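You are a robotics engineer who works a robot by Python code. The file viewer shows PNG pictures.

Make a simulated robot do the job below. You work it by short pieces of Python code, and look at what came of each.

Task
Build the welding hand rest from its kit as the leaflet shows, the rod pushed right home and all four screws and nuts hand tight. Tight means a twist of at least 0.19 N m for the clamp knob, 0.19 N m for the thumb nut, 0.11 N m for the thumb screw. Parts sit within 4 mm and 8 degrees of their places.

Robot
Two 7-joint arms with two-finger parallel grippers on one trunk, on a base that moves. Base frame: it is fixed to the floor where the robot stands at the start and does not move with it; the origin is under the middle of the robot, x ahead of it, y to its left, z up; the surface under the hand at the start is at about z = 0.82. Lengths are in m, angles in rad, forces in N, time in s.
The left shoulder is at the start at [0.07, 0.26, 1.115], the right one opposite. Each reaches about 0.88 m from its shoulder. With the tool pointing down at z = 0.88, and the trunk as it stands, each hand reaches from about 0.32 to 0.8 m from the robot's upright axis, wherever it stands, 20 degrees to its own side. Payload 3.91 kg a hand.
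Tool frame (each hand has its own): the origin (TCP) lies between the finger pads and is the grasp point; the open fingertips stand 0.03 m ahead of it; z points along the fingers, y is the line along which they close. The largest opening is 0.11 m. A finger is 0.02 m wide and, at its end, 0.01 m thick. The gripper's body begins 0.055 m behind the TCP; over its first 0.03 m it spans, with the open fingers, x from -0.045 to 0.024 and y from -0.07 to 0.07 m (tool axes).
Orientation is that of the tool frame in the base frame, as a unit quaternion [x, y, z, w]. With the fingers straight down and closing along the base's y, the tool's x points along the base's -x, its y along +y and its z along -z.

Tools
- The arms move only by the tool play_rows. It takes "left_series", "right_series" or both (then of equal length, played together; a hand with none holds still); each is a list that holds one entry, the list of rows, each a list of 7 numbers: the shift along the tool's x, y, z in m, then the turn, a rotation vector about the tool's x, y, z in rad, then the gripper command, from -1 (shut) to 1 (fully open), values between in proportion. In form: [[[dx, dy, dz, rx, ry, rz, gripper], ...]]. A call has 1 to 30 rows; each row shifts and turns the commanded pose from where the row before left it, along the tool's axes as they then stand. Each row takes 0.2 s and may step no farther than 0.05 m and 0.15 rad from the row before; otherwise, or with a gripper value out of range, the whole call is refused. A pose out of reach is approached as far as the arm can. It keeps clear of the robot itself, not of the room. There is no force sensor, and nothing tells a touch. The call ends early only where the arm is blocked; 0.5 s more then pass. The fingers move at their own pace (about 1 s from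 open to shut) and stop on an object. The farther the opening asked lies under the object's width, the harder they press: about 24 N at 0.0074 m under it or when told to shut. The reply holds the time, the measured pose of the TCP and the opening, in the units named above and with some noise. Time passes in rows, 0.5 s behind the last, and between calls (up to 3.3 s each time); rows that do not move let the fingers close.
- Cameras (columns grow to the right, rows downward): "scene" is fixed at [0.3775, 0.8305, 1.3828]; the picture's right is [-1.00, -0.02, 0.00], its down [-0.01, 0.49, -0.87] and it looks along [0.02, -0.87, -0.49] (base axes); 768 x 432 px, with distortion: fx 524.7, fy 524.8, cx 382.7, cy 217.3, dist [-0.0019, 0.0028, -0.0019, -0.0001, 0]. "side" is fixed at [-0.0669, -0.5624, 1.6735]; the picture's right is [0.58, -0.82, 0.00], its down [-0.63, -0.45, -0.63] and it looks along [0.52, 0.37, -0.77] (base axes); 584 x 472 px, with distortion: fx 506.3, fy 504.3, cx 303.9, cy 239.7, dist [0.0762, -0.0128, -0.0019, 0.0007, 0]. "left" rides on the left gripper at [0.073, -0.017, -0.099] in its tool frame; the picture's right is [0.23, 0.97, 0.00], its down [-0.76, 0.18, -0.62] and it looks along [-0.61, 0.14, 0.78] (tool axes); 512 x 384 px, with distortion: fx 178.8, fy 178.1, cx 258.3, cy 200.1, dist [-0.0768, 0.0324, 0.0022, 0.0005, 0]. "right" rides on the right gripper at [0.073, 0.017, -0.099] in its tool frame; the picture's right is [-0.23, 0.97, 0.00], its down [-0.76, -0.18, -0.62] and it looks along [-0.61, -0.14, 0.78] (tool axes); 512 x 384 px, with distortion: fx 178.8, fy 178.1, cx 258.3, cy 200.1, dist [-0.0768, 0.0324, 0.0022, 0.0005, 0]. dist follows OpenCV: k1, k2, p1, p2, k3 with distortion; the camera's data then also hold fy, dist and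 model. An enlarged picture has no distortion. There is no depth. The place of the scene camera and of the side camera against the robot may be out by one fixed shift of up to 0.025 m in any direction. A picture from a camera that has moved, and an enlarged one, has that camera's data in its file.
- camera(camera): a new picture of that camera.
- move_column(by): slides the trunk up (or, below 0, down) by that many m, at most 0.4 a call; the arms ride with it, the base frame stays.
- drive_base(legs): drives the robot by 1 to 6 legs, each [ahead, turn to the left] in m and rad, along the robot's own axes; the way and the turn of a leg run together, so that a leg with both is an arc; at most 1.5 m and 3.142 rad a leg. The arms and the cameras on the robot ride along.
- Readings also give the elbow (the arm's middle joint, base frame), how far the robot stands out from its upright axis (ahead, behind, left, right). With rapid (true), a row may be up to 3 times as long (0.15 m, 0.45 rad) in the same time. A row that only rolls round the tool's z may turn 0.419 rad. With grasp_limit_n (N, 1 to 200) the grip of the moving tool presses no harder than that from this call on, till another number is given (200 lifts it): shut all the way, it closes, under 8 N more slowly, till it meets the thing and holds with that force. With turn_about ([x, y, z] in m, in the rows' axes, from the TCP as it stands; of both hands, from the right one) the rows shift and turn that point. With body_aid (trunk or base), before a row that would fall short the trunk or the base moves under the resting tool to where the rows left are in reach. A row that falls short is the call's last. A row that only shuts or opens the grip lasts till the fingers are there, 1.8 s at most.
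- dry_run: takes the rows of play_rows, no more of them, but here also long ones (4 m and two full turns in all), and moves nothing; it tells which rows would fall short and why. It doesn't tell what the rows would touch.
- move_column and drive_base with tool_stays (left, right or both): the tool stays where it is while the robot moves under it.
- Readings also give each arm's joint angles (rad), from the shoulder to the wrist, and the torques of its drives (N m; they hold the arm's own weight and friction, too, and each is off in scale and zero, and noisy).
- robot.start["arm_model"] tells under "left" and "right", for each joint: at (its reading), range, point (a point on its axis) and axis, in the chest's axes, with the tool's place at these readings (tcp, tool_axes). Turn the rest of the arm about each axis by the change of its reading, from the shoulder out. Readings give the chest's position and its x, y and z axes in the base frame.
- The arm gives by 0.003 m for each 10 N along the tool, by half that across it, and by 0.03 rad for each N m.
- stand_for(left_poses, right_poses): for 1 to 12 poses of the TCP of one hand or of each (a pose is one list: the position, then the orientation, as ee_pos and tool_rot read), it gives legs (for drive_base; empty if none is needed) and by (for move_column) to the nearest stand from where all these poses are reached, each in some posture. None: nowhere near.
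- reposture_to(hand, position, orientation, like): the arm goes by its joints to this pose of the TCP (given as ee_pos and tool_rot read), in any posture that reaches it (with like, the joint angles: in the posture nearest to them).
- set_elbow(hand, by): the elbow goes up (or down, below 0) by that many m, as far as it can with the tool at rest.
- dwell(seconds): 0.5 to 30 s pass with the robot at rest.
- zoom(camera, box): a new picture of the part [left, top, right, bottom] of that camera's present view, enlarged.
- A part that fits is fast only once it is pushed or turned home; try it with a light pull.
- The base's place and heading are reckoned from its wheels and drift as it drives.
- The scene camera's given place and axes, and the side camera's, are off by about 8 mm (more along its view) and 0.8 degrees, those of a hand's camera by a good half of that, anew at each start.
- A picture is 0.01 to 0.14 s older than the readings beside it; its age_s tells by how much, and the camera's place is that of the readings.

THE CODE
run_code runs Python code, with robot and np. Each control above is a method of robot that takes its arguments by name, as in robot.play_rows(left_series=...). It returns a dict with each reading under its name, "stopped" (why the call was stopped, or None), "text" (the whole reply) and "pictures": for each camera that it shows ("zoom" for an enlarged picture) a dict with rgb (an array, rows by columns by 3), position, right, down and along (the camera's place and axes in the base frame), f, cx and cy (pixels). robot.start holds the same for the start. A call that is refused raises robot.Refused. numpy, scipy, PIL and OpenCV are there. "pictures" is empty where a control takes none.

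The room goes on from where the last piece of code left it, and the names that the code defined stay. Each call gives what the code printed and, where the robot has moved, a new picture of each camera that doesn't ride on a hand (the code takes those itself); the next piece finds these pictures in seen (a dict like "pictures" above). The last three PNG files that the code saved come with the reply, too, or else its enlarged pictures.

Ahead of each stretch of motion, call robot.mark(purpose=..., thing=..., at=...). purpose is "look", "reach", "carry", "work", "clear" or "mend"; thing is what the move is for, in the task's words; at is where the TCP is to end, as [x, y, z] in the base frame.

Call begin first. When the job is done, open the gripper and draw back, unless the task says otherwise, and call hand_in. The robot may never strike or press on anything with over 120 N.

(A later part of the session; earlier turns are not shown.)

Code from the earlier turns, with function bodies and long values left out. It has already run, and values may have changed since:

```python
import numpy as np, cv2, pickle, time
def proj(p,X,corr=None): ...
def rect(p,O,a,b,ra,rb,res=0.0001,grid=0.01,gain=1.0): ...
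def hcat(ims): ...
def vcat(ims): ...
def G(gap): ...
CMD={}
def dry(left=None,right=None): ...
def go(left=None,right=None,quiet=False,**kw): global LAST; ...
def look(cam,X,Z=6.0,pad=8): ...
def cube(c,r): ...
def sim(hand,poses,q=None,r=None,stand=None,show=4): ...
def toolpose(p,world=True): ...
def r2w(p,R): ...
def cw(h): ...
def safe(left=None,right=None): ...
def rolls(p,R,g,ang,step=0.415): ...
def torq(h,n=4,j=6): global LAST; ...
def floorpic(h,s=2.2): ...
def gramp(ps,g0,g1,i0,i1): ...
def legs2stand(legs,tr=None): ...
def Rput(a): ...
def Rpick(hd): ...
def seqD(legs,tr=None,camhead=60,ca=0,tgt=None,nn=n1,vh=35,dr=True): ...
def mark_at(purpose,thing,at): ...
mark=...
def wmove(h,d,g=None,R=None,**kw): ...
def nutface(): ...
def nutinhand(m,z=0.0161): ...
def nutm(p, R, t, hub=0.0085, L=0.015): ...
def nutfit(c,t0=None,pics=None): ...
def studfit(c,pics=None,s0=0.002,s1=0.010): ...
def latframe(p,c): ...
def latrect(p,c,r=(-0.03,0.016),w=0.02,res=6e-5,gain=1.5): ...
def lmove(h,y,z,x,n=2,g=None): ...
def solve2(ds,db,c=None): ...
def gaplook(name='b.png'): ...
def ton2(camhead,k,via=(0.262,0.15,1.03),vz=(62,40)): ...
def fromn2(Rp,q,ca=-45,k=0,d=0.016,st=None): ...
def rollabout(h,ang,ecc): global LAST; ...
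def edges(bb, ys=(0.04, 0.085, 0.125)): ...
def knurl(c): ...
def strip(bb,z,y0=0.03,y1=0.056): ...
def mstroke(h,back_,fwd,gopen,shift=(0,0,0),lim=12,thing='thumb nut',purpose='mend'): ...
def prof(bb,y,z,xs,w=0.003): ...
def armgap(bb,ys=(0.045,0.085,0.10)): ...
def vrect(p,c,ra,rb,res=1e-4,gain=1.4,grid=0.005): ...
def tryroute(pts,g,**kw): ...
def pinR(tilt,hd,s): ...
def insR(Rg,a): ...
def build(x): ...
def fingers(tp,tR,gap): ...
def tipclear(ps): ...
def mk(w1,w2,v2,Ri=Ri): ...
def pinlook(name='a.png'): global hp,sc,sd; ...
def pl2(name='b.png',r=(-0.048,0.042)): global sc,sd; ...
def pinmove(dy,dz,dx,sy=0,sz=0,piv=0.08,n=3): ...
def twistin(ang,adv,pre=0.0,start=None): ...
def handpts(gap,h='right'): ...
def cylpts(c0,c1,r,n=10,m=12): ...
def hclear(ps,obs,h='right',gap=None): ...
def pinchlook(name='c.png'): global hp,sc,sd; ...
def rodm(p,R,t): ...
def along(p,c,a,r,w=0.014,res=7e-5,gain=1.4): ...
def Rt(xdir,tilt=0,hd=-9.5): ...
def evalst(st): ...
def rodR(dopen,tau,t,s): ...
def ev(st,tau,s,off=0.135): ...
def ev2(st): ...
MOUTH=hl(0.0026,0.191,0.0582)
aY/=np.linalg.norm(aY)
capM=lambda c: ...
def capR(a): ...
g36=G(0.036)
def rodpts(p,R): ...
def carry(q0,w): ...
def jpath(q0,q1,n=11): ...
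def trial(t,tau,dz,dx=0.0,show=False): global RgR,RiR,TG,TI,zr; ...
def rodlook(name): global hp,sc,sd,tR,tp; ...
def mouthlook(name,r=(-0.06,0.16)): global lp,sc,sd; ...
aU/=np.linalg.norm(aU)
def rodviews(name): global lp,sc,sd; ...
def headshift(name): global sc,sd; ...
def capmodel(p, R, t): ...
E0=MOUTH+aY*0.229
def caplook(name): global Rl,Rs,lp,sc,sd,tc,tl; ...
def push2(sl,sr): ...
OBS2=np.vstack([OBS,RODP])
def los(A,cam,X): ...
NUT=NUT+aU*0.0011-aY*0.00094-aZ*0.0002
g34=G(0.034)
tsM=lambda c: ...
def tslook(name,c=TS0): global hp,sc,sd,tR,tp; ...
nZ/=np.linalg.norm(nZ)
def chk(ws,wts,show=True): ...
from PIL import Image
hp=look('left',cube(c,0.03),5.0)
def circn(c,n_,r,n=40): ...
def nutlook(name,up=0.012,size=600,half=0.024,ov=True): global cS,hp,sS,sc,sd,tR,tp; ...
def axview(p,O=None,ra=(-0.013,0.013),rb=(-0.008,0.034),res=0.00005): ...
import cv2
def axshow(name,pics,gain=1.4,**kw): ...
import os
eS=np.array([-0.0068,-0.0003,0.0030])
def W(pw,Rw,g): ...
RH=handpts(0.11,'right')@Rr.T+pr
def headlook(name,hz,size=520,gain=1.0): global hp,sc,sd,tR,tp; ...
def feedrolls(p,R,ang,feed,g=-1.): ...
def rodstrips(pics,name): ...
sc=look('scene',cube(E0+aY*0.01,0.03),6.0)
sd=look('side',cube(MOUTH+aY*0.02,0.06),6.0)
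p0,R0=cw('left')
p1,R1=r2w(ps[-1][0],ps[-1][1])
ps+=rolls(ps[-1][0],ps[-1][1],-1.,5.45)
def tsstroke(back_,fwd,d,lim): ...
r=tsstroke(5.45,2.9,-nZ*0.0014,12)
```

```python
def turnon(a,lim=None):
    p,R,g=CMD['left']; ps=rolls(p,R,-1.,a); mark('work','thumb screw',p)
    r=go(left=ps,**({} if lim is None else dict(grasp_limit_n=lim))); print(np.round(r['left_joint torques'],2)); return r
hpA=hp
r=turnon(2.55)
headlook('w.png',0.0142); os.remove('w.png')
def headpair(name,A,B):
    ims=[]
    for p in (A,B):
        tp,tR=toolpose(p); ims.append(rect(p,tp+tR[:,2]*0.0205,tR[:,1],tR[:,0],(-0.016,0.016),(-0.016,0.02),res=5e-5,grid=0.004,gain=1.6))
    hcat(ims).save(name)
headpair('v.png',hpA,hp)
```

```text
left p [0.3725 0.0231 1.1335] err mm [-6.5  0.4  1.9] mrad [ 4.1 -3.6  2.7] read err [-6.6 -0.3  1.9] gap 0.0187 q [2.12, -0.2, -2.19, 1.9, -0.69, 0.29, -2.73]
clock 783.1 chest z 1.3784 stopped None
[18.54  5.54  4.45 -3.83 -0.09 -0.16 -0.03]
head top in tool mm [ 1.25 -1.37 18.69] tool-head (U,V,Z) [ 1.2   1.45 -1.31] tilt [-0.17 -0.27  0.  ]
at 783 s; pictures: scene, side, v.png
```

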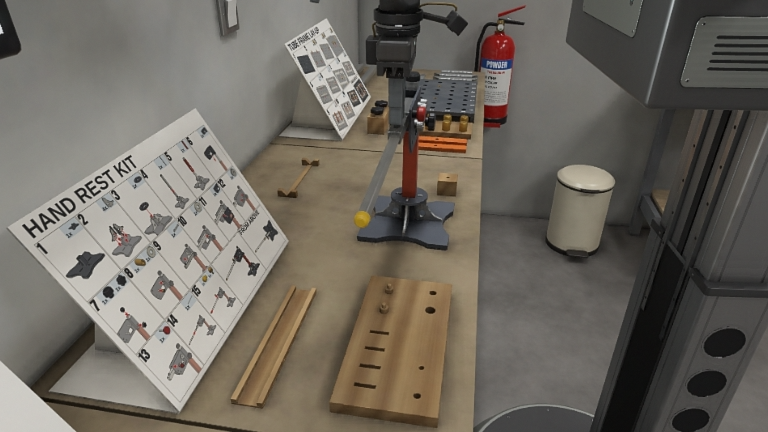

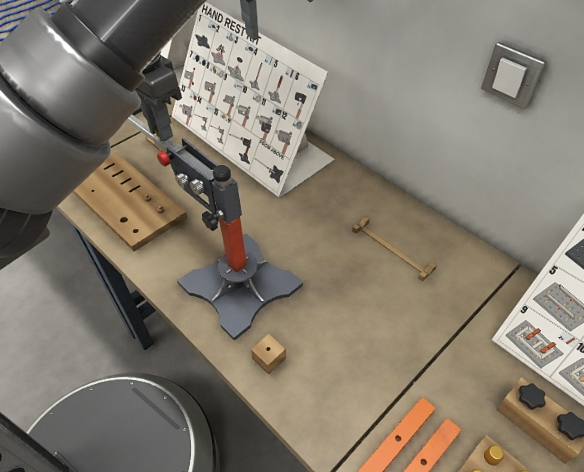

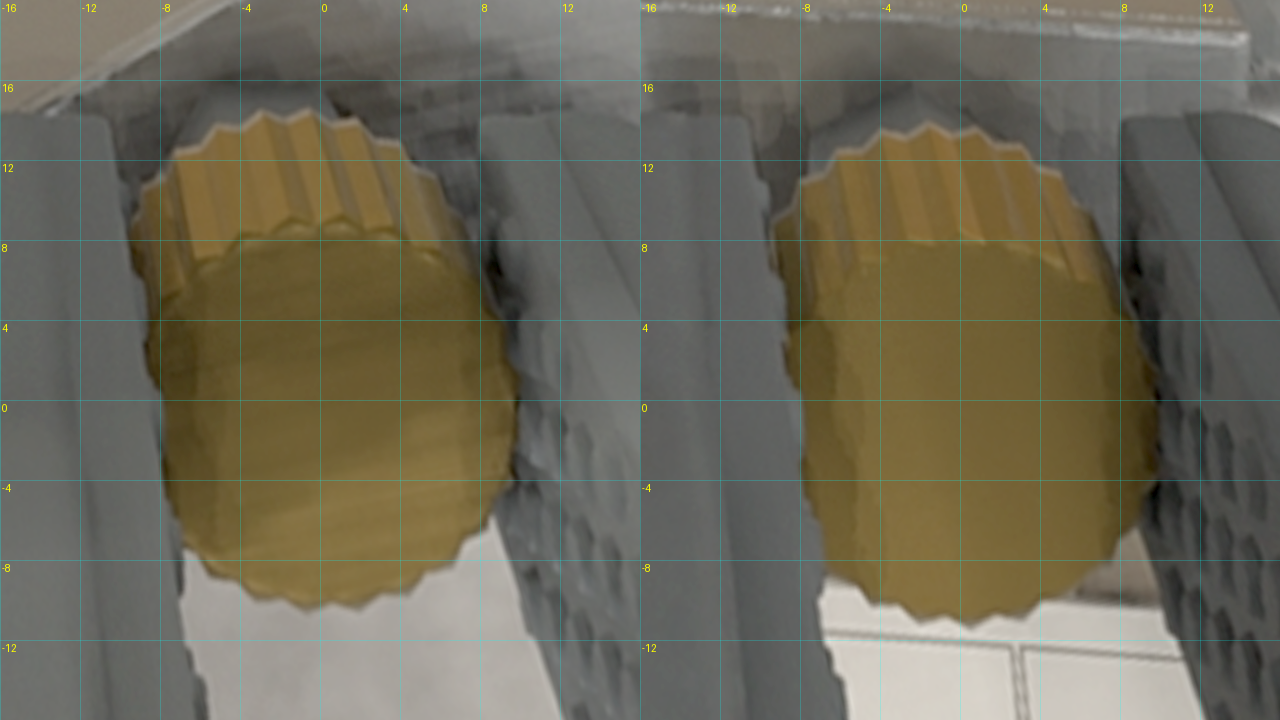

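```python
p0,R0=cw('left')
ps=[W(p0,R0,g34)]; ps+=rolls(ps[-1][0],ps[-1][1],g34,-5.45)
safe(left=ps); mark('work','thumb screw',ps[-1][0]); r=go(left=ps); print(np.round(r['left_joint torques'],2))
headlook('w.png',0.0141); axshow('v.png',[sc,sd],rb=(-0.012,0.024))
```

```text
left p [0.3737 0.0228 1.1351] err mm [-5.3  0.2  3.5] mrad [ 0.2 -2.3  3.6] read err [-5.3 -0.9  1.4] gap 0.0335 q [1.81, -0.07, -1.8, 1.85, -1.23, 0.16, 2.58]
clock 787.1 chest z 1.3818 stopped None
[19.45  1.93  6.86 -1.46  0.06  0.06 -0.01]
head top in tool mm [ 0.78 -2.61 20.38] tool-head (U,V,Z) [2.4  1.31 0.37] tilt [-0.13 -0.04  0.  ]
a in (U,V) [-0.989 -0.151  0.001]
a in (U,V) [ 0.905 -0.425  0.003]
at 787 s; pictures: scene, side, w.png, v.png
```

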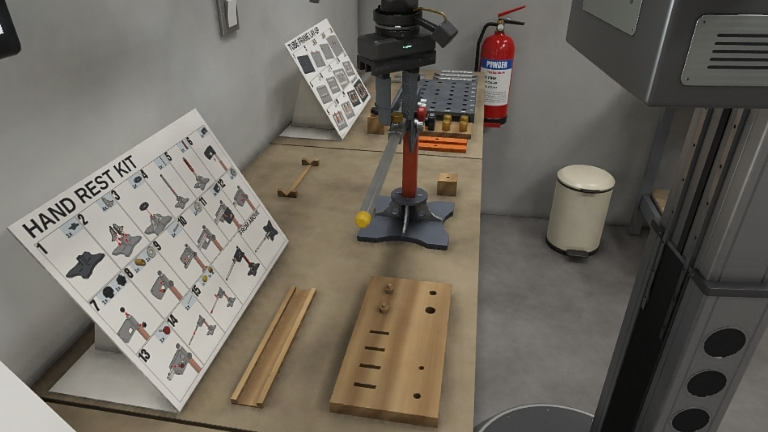

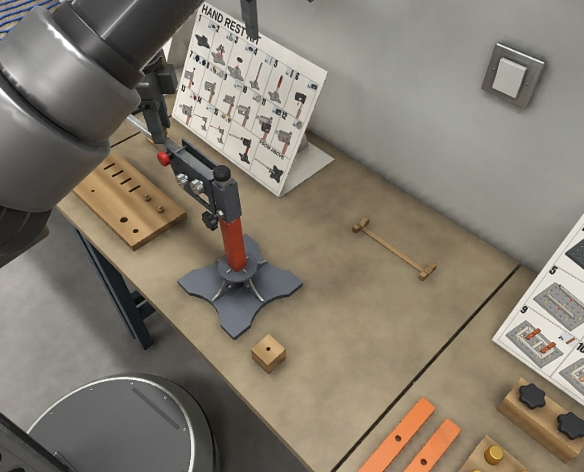

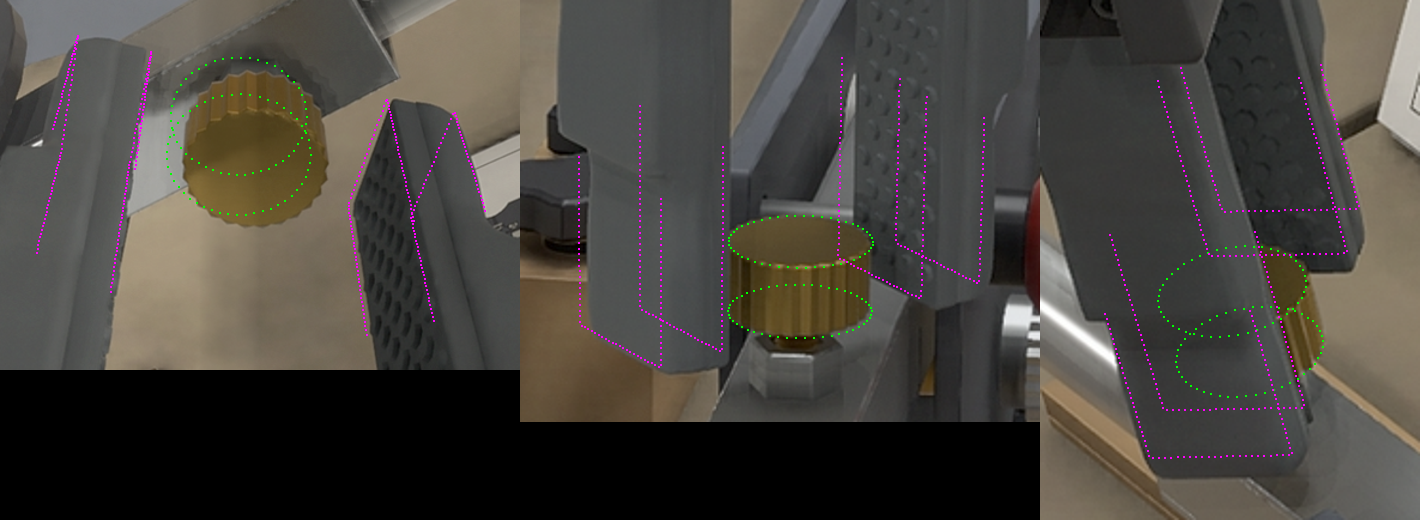

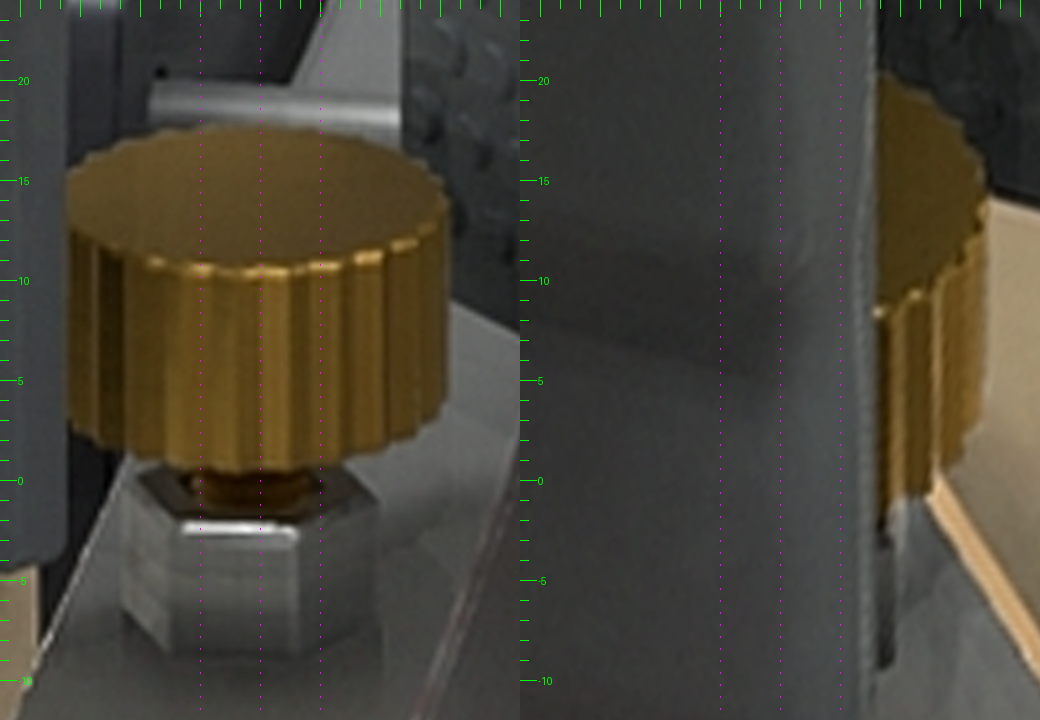

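```python
p0,R0=cw('left')
ps=[W(p0,R0,-1.)]; mark('work','thumb screw',ps[-1][0]); r=go(left=ps,grasp_limit_n=200); print(np.round(r['left_joint torques'],2))
hpA=look('left',cube(NUT+nZ*0.014,0.028),5.0)
r=turnon(0.8)
headlook('w.png',0.0141); os.remove('w.png'); headpair('v.png',hpA,hp)
```

```text
left p [0.3736 0.0226 1.1348] err mm [-5.4 -0.1  3.2] mrad [ 0.5 -2.   2.7] read err [-5.3 -1.2  1.2] gap 0.0182 q [1.81, -0.07, -1.8, 1.85, -1.23, 0.16, 2.58]
clock 787.8 chest z 1.3818 stopped None
[20.11  1.39  6.96 -1.77 -0.13  0.01  0.02]
left p [0.3726 0.0225 1.1344] err mm [-6.4 -0.2  2.8] mrad [ 2.6 -5.2  2.7] read err [-5.2 -1.3  1.3] gap 0.0181 q [1.87, -0.09, -1.87, 1.86, -1.14, 0.18, 1.8]
clock 788.7 chest z 1.3793 stopped None
[19.47  2.85  6.63 -1.46 -0.5   0.22 -0.16]
head top in tool mm [-0.89 -1.41 19.71] tool-head (U,V,Z) [ 1.45  0.89 -0.28] tilt [-0.27 -0.2   0.  ]
at 789 s; pictures: scene, side, v.png
```

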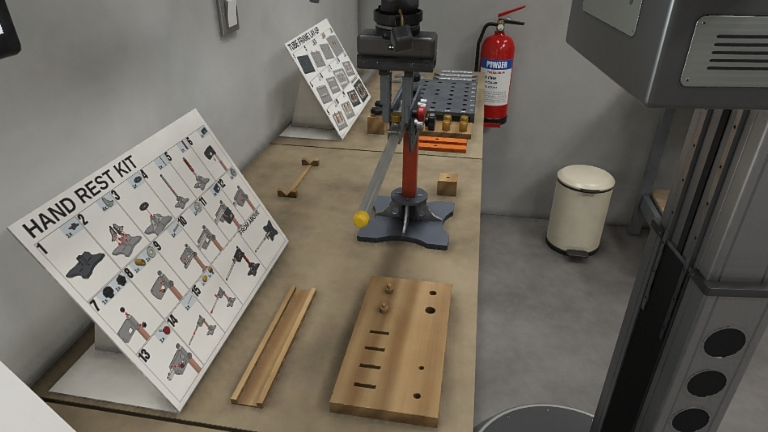

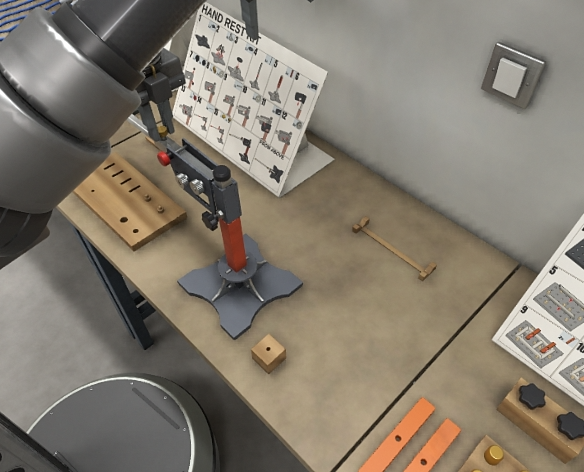

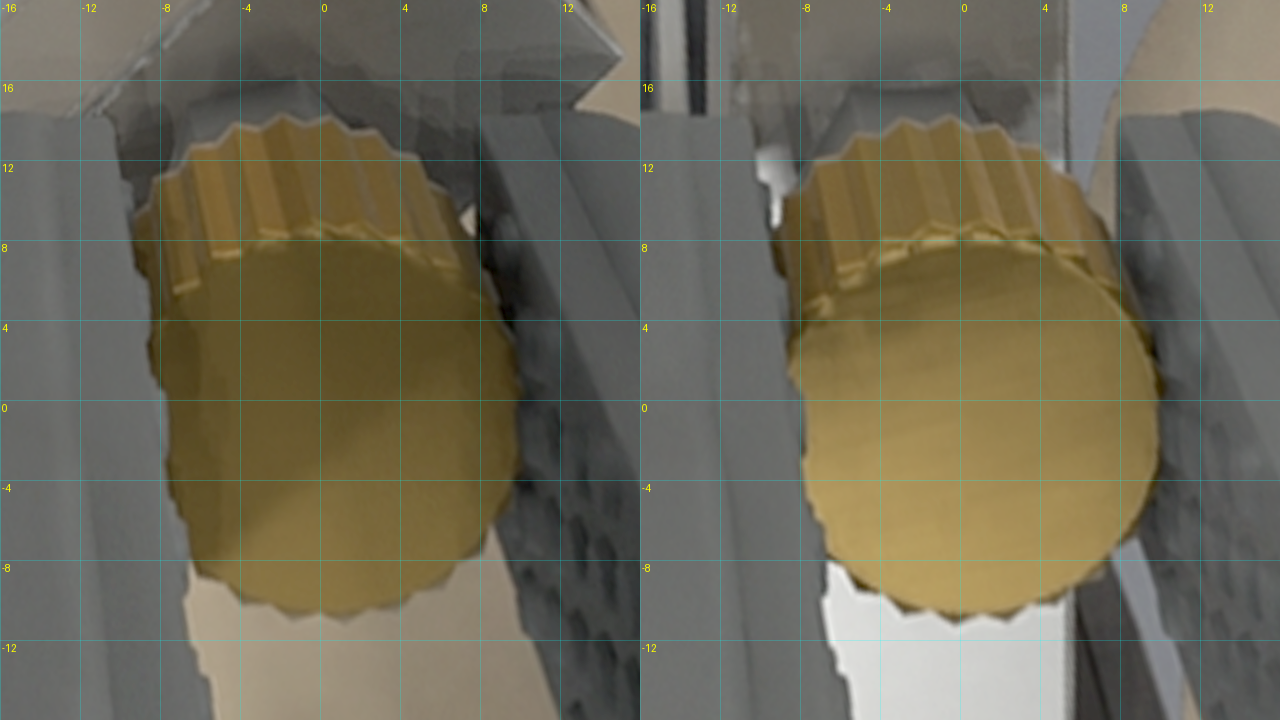

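```python
hpA=hp
r=turnon(0.35)
headlook('w.png',0.0141); os.remove('w.png'); headpair('v.png',hpA,hp)
torq('left',3)
```

```text
left p [0.372  0.023  1.1343] err mm [-7.   0.3  2.7] mrad [ 4.4 -3.3  0.6] read err [-6.5 -0.2  2.3] gap 0.0182 q [1.91, -0.1, -1.91, 1.87, -1.09, 0.2, 1.47]
clock 789.2 chest z 1.3769 stopped None
[20.18  2.75  7.19 -1.8   0.14  0.04 -0.12]
head top in tool mm [-1.4  -0.23 19.65] tool-head (U,V,Z) [ 0.72  1.25 -0.35] tilt [-0.14 -0.28  0.  ]
J7 [-0.12  0.03 -0.01] mean -0.033
at 790 s; pictures: scene, side, v.png
```

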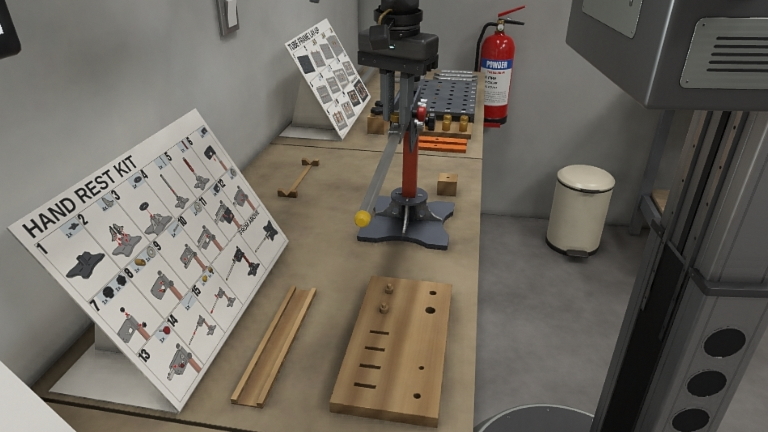

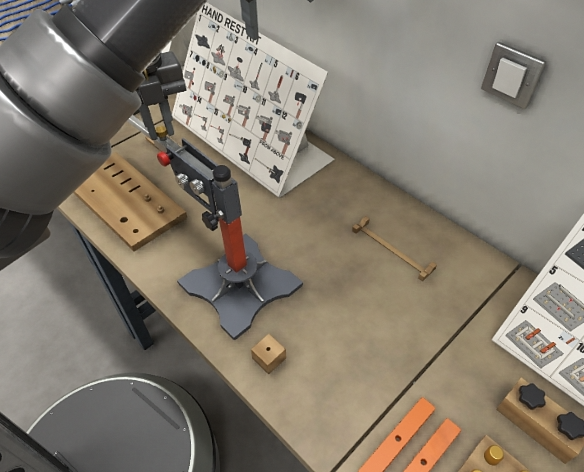

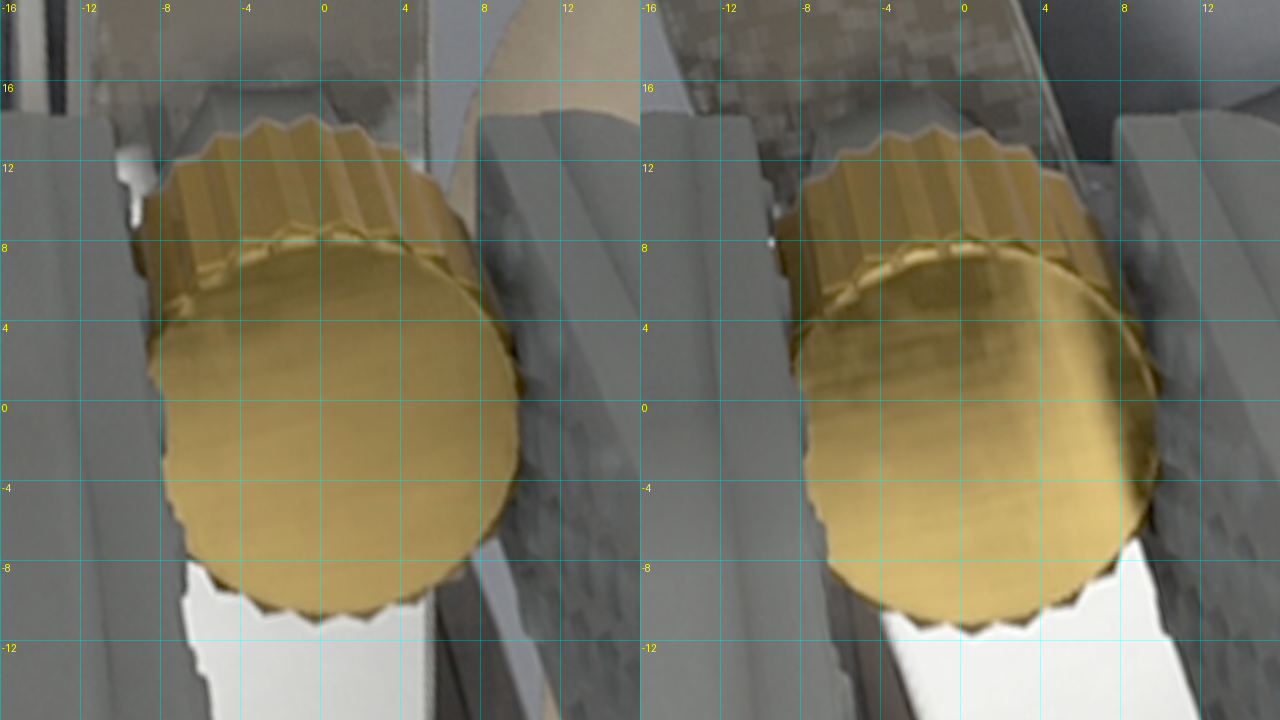

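```python
def grain(p,rad=0.008):
    tp,tR=toolpose(p); O=tp+tR[:,2]*0.0205+tR[:,1]*0.0005-tR[:,0]*0.001
    aa=np.arange(-0.0115,0.0115,4e-5); A,B=np.meshgrid(aa,-aa); P=O+A.reshape(-1,1)*tR[:,1]+B.reshape(-1,1)*tR[:,0]
    uv=proj(p,P).astype(np.float32); im=cv2.remap(p['rgb'],uv[:,0].reshape(A.shape),uv[:,1].reshape(A.shape),cv2.INTER_CUBIC).astype(np.float32)
    g=np.log(im.sum(2)+5); h=cv2.GaussianBlur(g,(0,0),2.5)-cv2.GaussianBlur(g,(0,0),12)
    return Image.fromarray(np.clip(128+h*3500,0,255).astype(np.uint8)).convert('RGB')
hcat([grain(hpA),grain(hp)]).save('v.png')
```

```text
at 790 s; pictures: v.png
```

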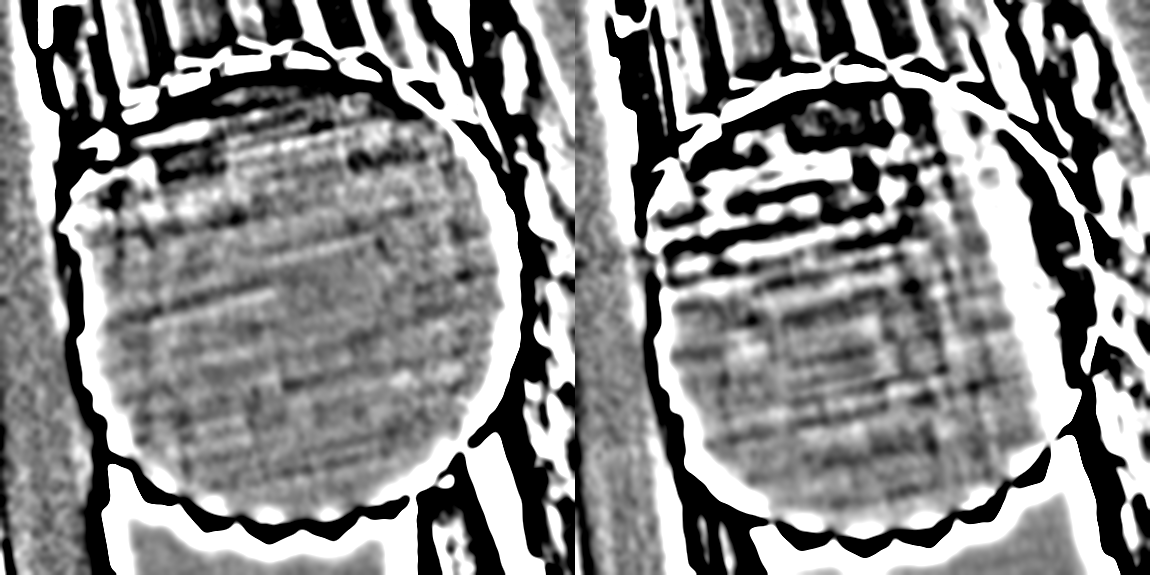

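```python
hpA=hp; scA=look('scene',cube(NUT+nZ*0.008,0.026),6.0); sdA=look('side',cube(NUT+nZ*0.008,0.026),6.0)
r=turnon(1.178)
headlook('w.png',0.0141); os.remove('w.png'); headpair('v.png',hpA,hp)
axshow('w.png',[scA,sc],rb=(-0.012,0.024))
```

```text
left p [0.3716 0.0197 1.134 ] err mm [-7.4 -3.   2.4] mrad [ 3.3 -1.2  2.8] read err [-6.6 -0.4  2.6] gap 0.0179 q [1.99, -0.13, -2.02, 1.88, -0.94, 0.24, 0.33]
clock 791.4 chest z 1.377 stopped None
[18.82  3.29  6.13 -2.45  0.16 -0.13 -0.23]
head top in tool mm [-0.75 -2.12 19.16] tool-head (U,V,Z) [ 0.82 -2.08 -0.83] tilt [-0.04 -0.2   0.  ]
a in (U,V) [-0.989 -0.151  0.001]
a in (U,V) [-0.989 -0.151  0.001]
at 791 s; pictures: scene, side, v.png, w.png
```

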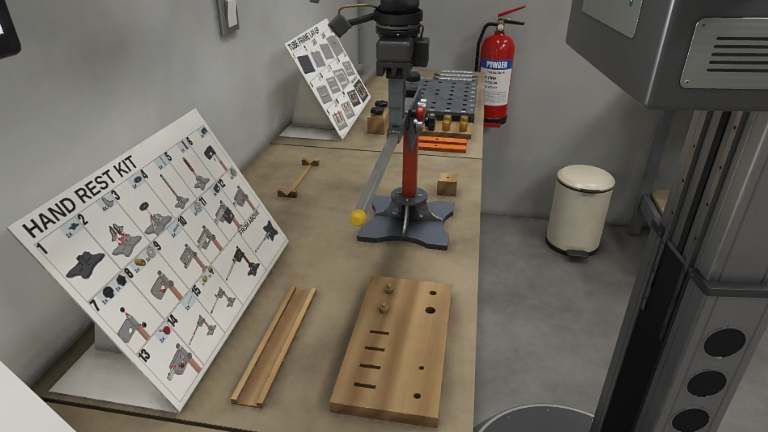

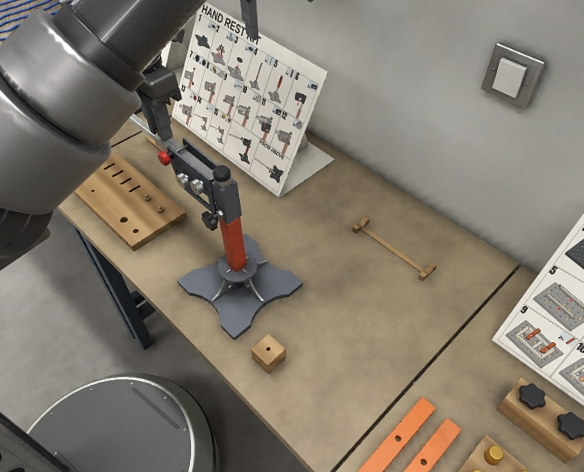

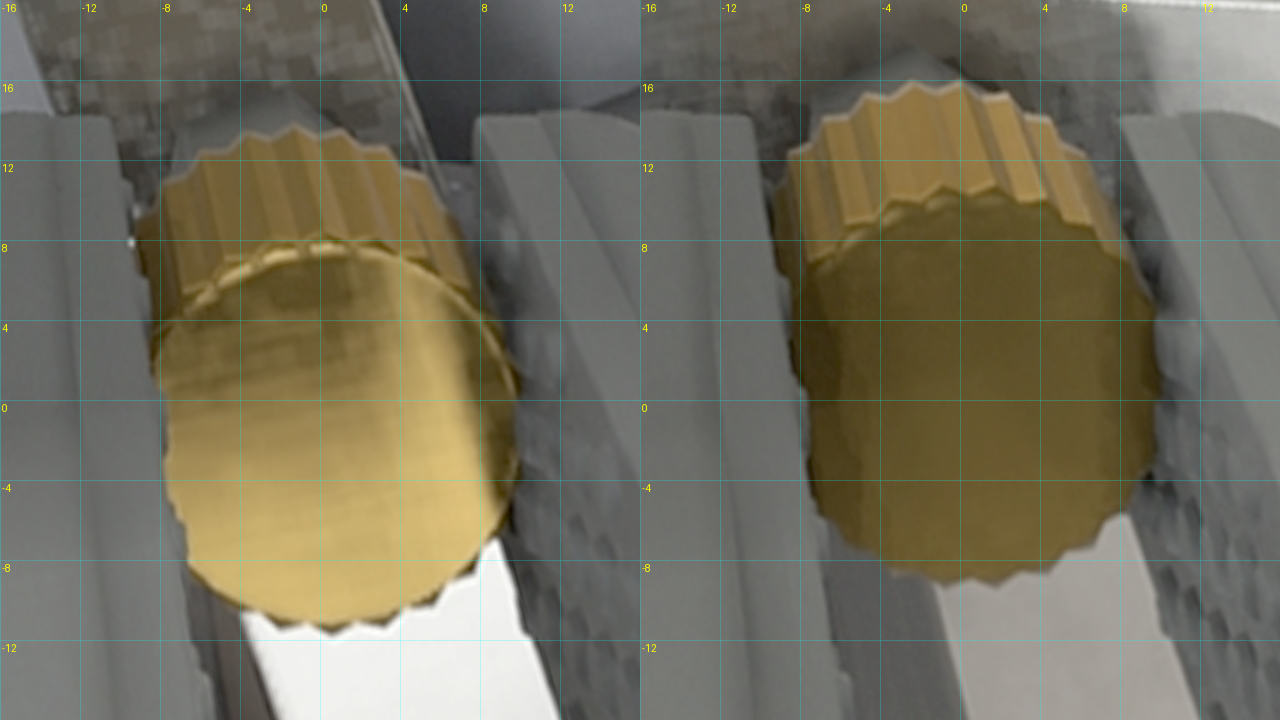

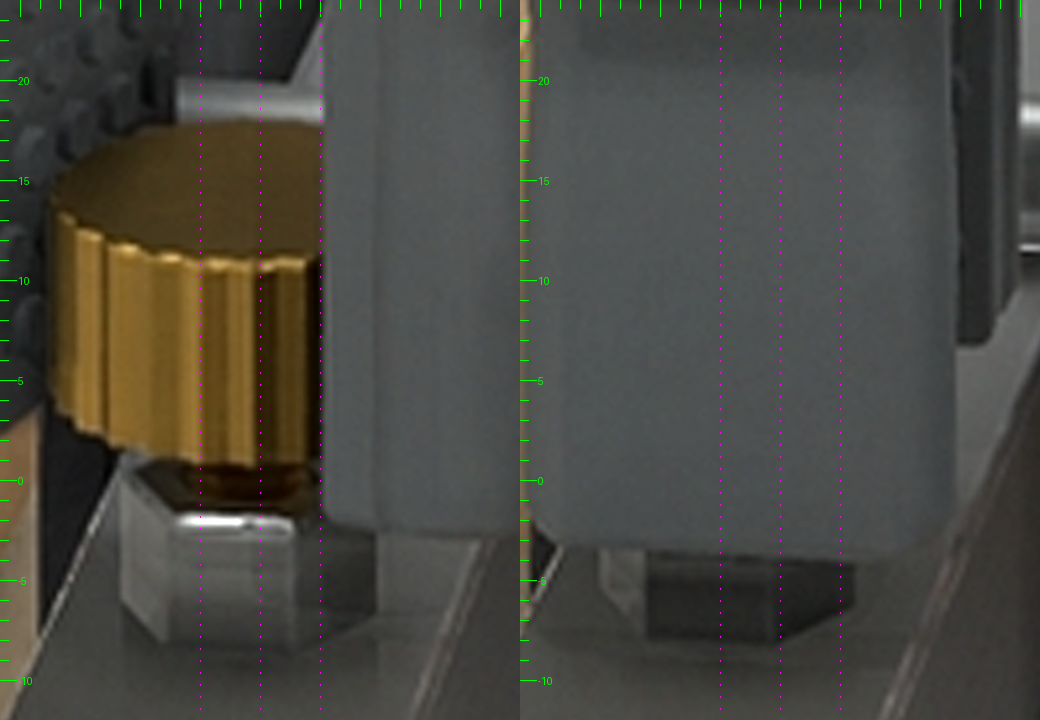

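```python
p0,R0=cw('left')
pE=p0+np.array([-0.01,0.06,0.13])
ps=[W(p0,R0,g36)]
CM=CMD['left']
pts=[p0+nZ*0.012,p0+nZ*0.04,p0+np.array([-0.002,0.012,0.075]),p0+np.array([-0.006,0.035,0.108]),p0+np.array([-0.009,0.053,0.125]),pE]
gs=[g36,g36,G(0.06),G(0.08),G(0.10),1.0]
ps+=[W(p,R0,g) for p,g in zip(pts,gs)]
o=sim('left',ps,show=0); print(np.round(o[-1,:8],2),hclear([(p+eS,R,g) for p,R,g in ps],OBS2,'left'),hclear([(p+eS,R,g) for p,R,g in ps],RH,'left'),dry(left=ps)[:100])
safe(left=ps); mark('clear','thumb screw',ps[-1][0]); r=go(left=ps)
sc=look('scene',cube(NUT+nZ*0.008,0.026),6.0); sd=look('side',cube(NUT+nZ*0.008,0.026),6.0); axshow('v.png',[sc,sd],rb=(-0.012,0.024))
```

```text
[ 2.25  0.1  -1.89  2.03 -1.01  0.49  0.3   0.  ] [  6.  15.  39.  73. 109. 128. 134.] [ 92.  92.  92.  99. 116. 126. 131.] every row is in reach
left p [0.3624 0.0805 1.2651] err mm [-7.7 -2.4  3.5] mrad [ 3.7 -3.1  1.2] read err [-6.3 -3.   3. ] gap 0.11 q [2.25, 0.09, -1.86, 2.05, -1.02, 0.49, 0.33]
clock 793.7 chest z 1.3765 stopped None
a in (U,V) [-0.989 -0.151  0.001]
a in (U,V) [ 0.905 -0.425  0.003]
at 794 s; pictures: scene, side, v.png
```

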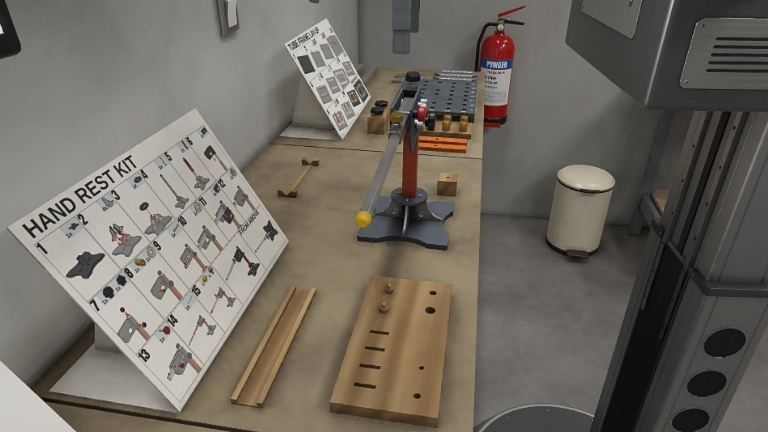

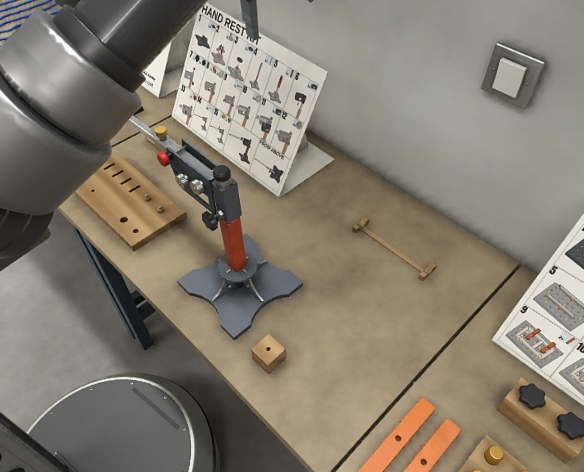

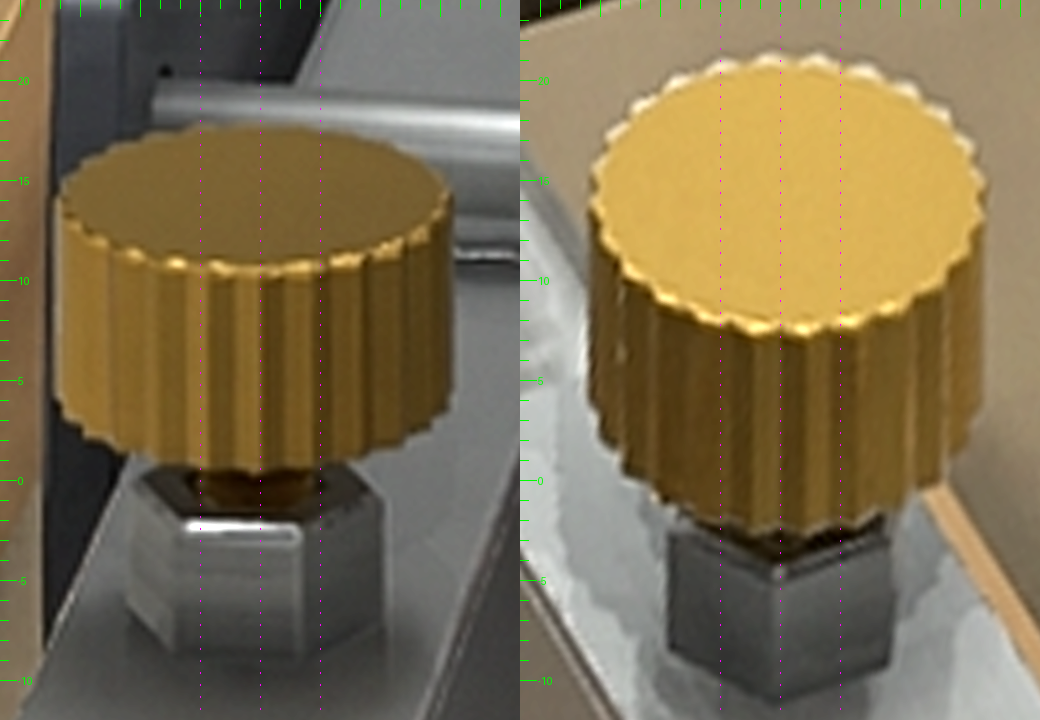

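```python
def Z(cam,box,h=520):
    a=robot.zoom(camera=cam,box=box)['pictures']['zoom']['rgb']; I=Image.fromarray(a); return I.resize((int(I.size[0]*h/I.size[1]),h))
a=Z('side',[125,105,255,240]); b=Z('scene',[345,60,465,255]); c=Image.fromarray(robot.camera(camera='left')['pictures']['left']['rgb'])
d=Z('scene',[0,100,300,420],700); e=Z('right',[20,0,240,240],700)
vcat([hcat([a,b,c]),hcat([d,e])]).save('v.png')
```

```text
at 794 s; pictures: none, as the robot has not moved
```

View v.png

```text
The path v.png is not an absolute path, it should start with `/`. Maybe you meant /v.png?
```

```python
I=Image.open('v.png'); print(I.size,os.getcwd())
hcat([a,b,c]).save('w.png'); hcat([d,e]).save('v.png')
```

```text
(2168, 1220) /workdir/runs/start0
at 794 s; pictures: none, as the robot has not moved
```

View /workdir/runs/start0/w.png

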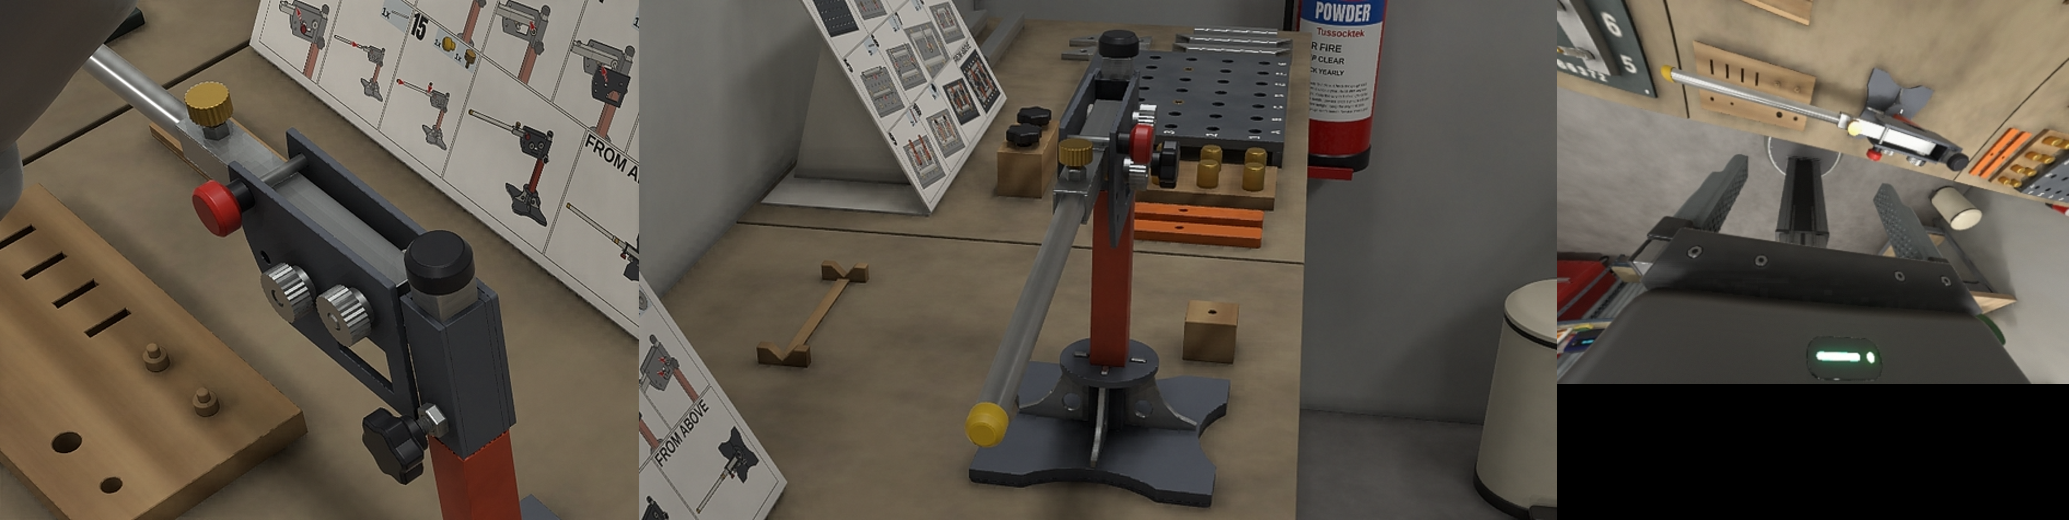

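View /workdir/runs/start0/v.png

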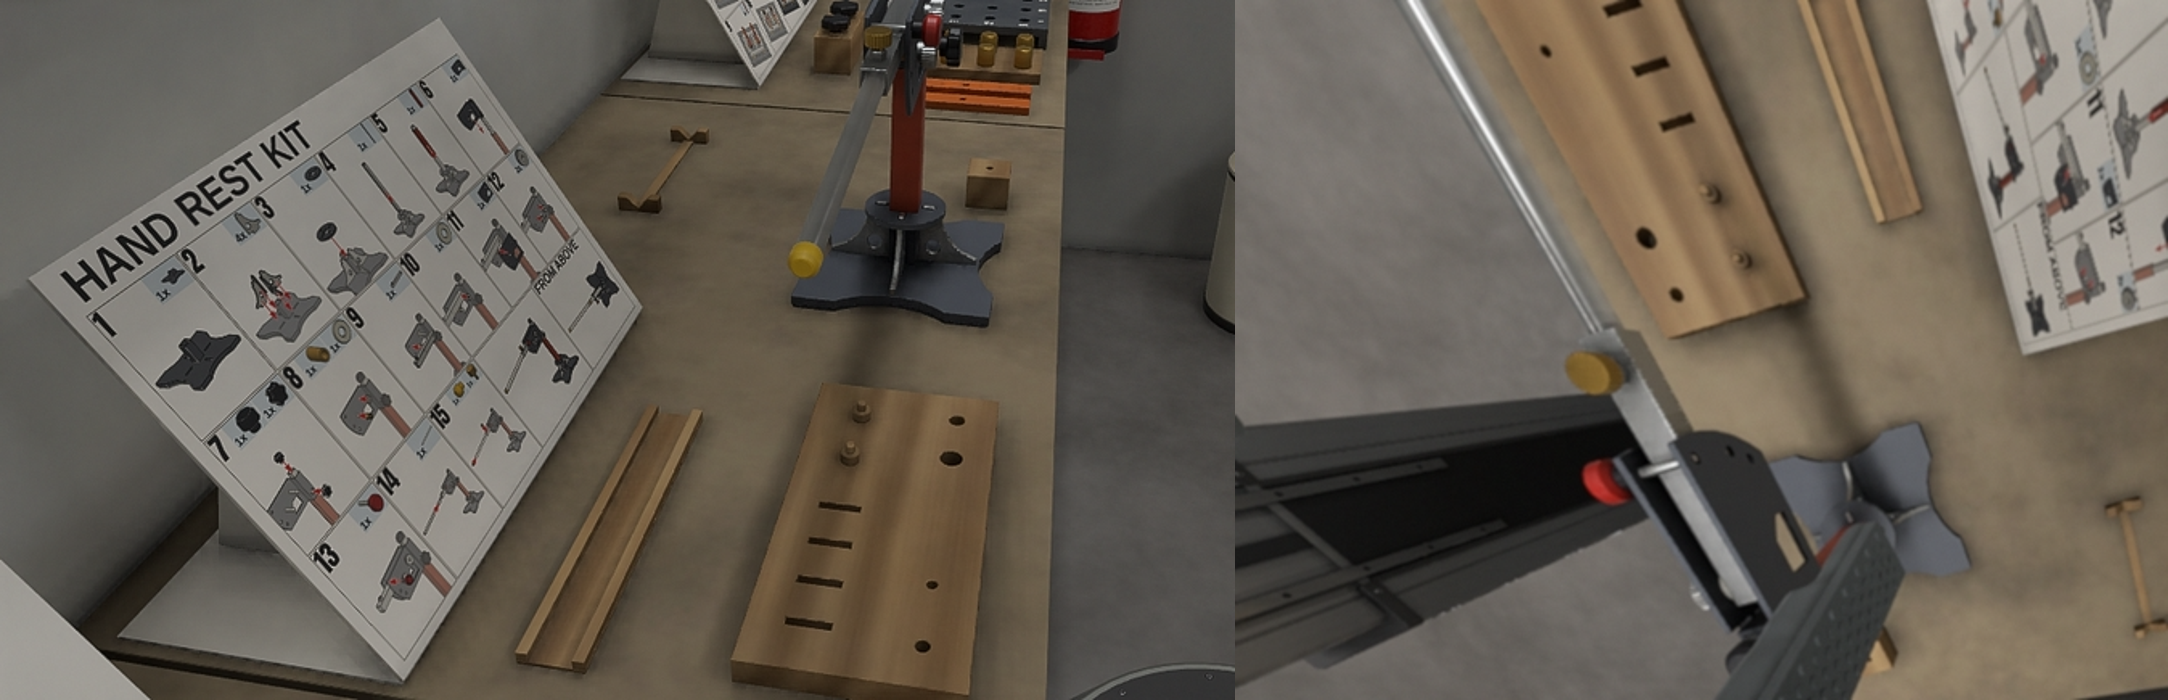

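```python
lp=look('left',cube(E0+aY*0.01,0.03),6.0); lm=look('left',cube(MOUTH,0.04),6.0); sc=look('scene',cube(E0+aY*0.01,0.03),6.0)
rodstrips([(lp,(0.17,0.29)),(sc,(0.17,0.29)),(lm,(-0.05,0.07))],'u.png')
```

```text
[ 0.979 -0.    -0.202] [  58. -174.  280.]
[0.94  0.    0.342] [-116.  521.  318.]
[ 0.979 -0.    -0.202] [  58. -174.  280.]
at 794 s; pictures: u.png
```

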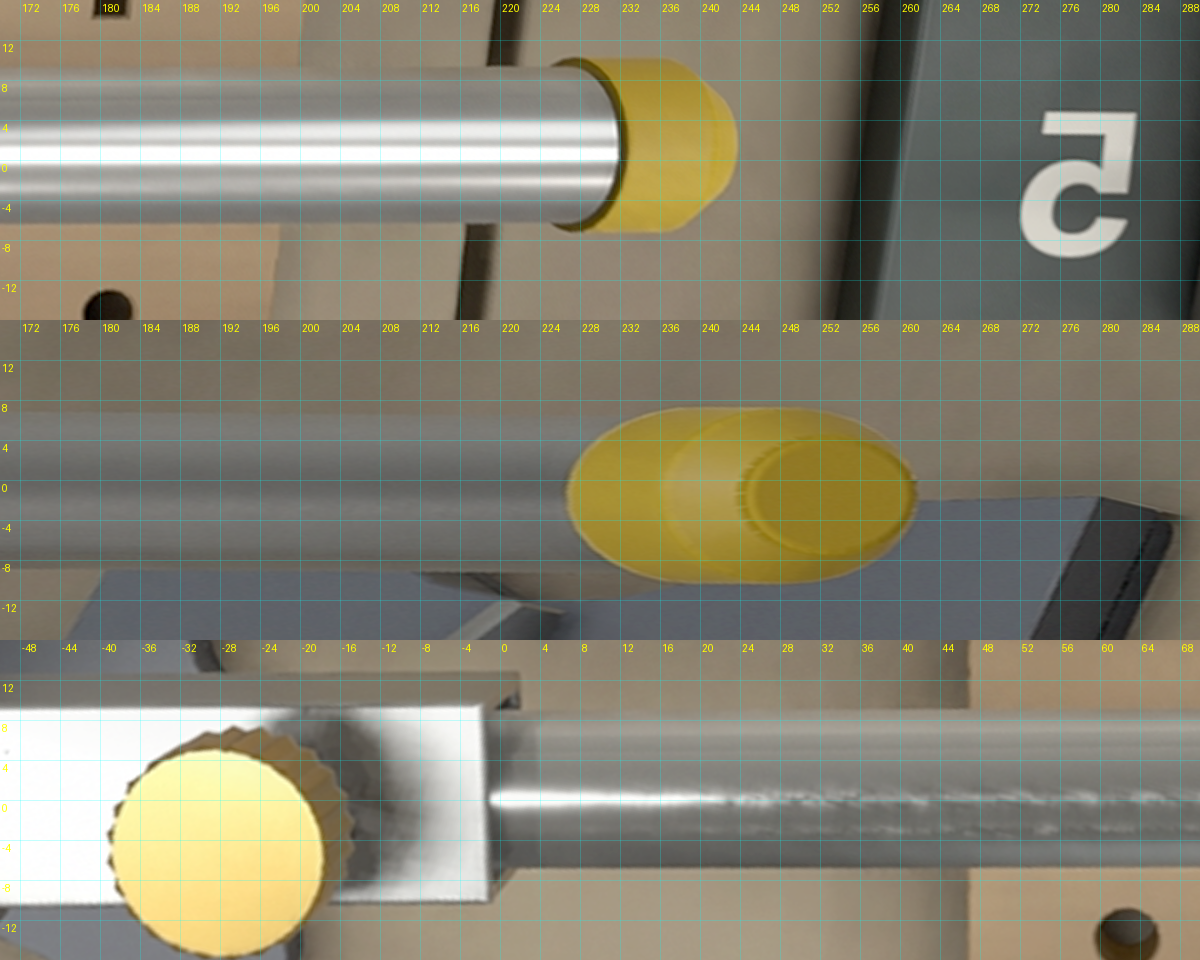

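Request:
hand_in()

```text
Handed in.
```

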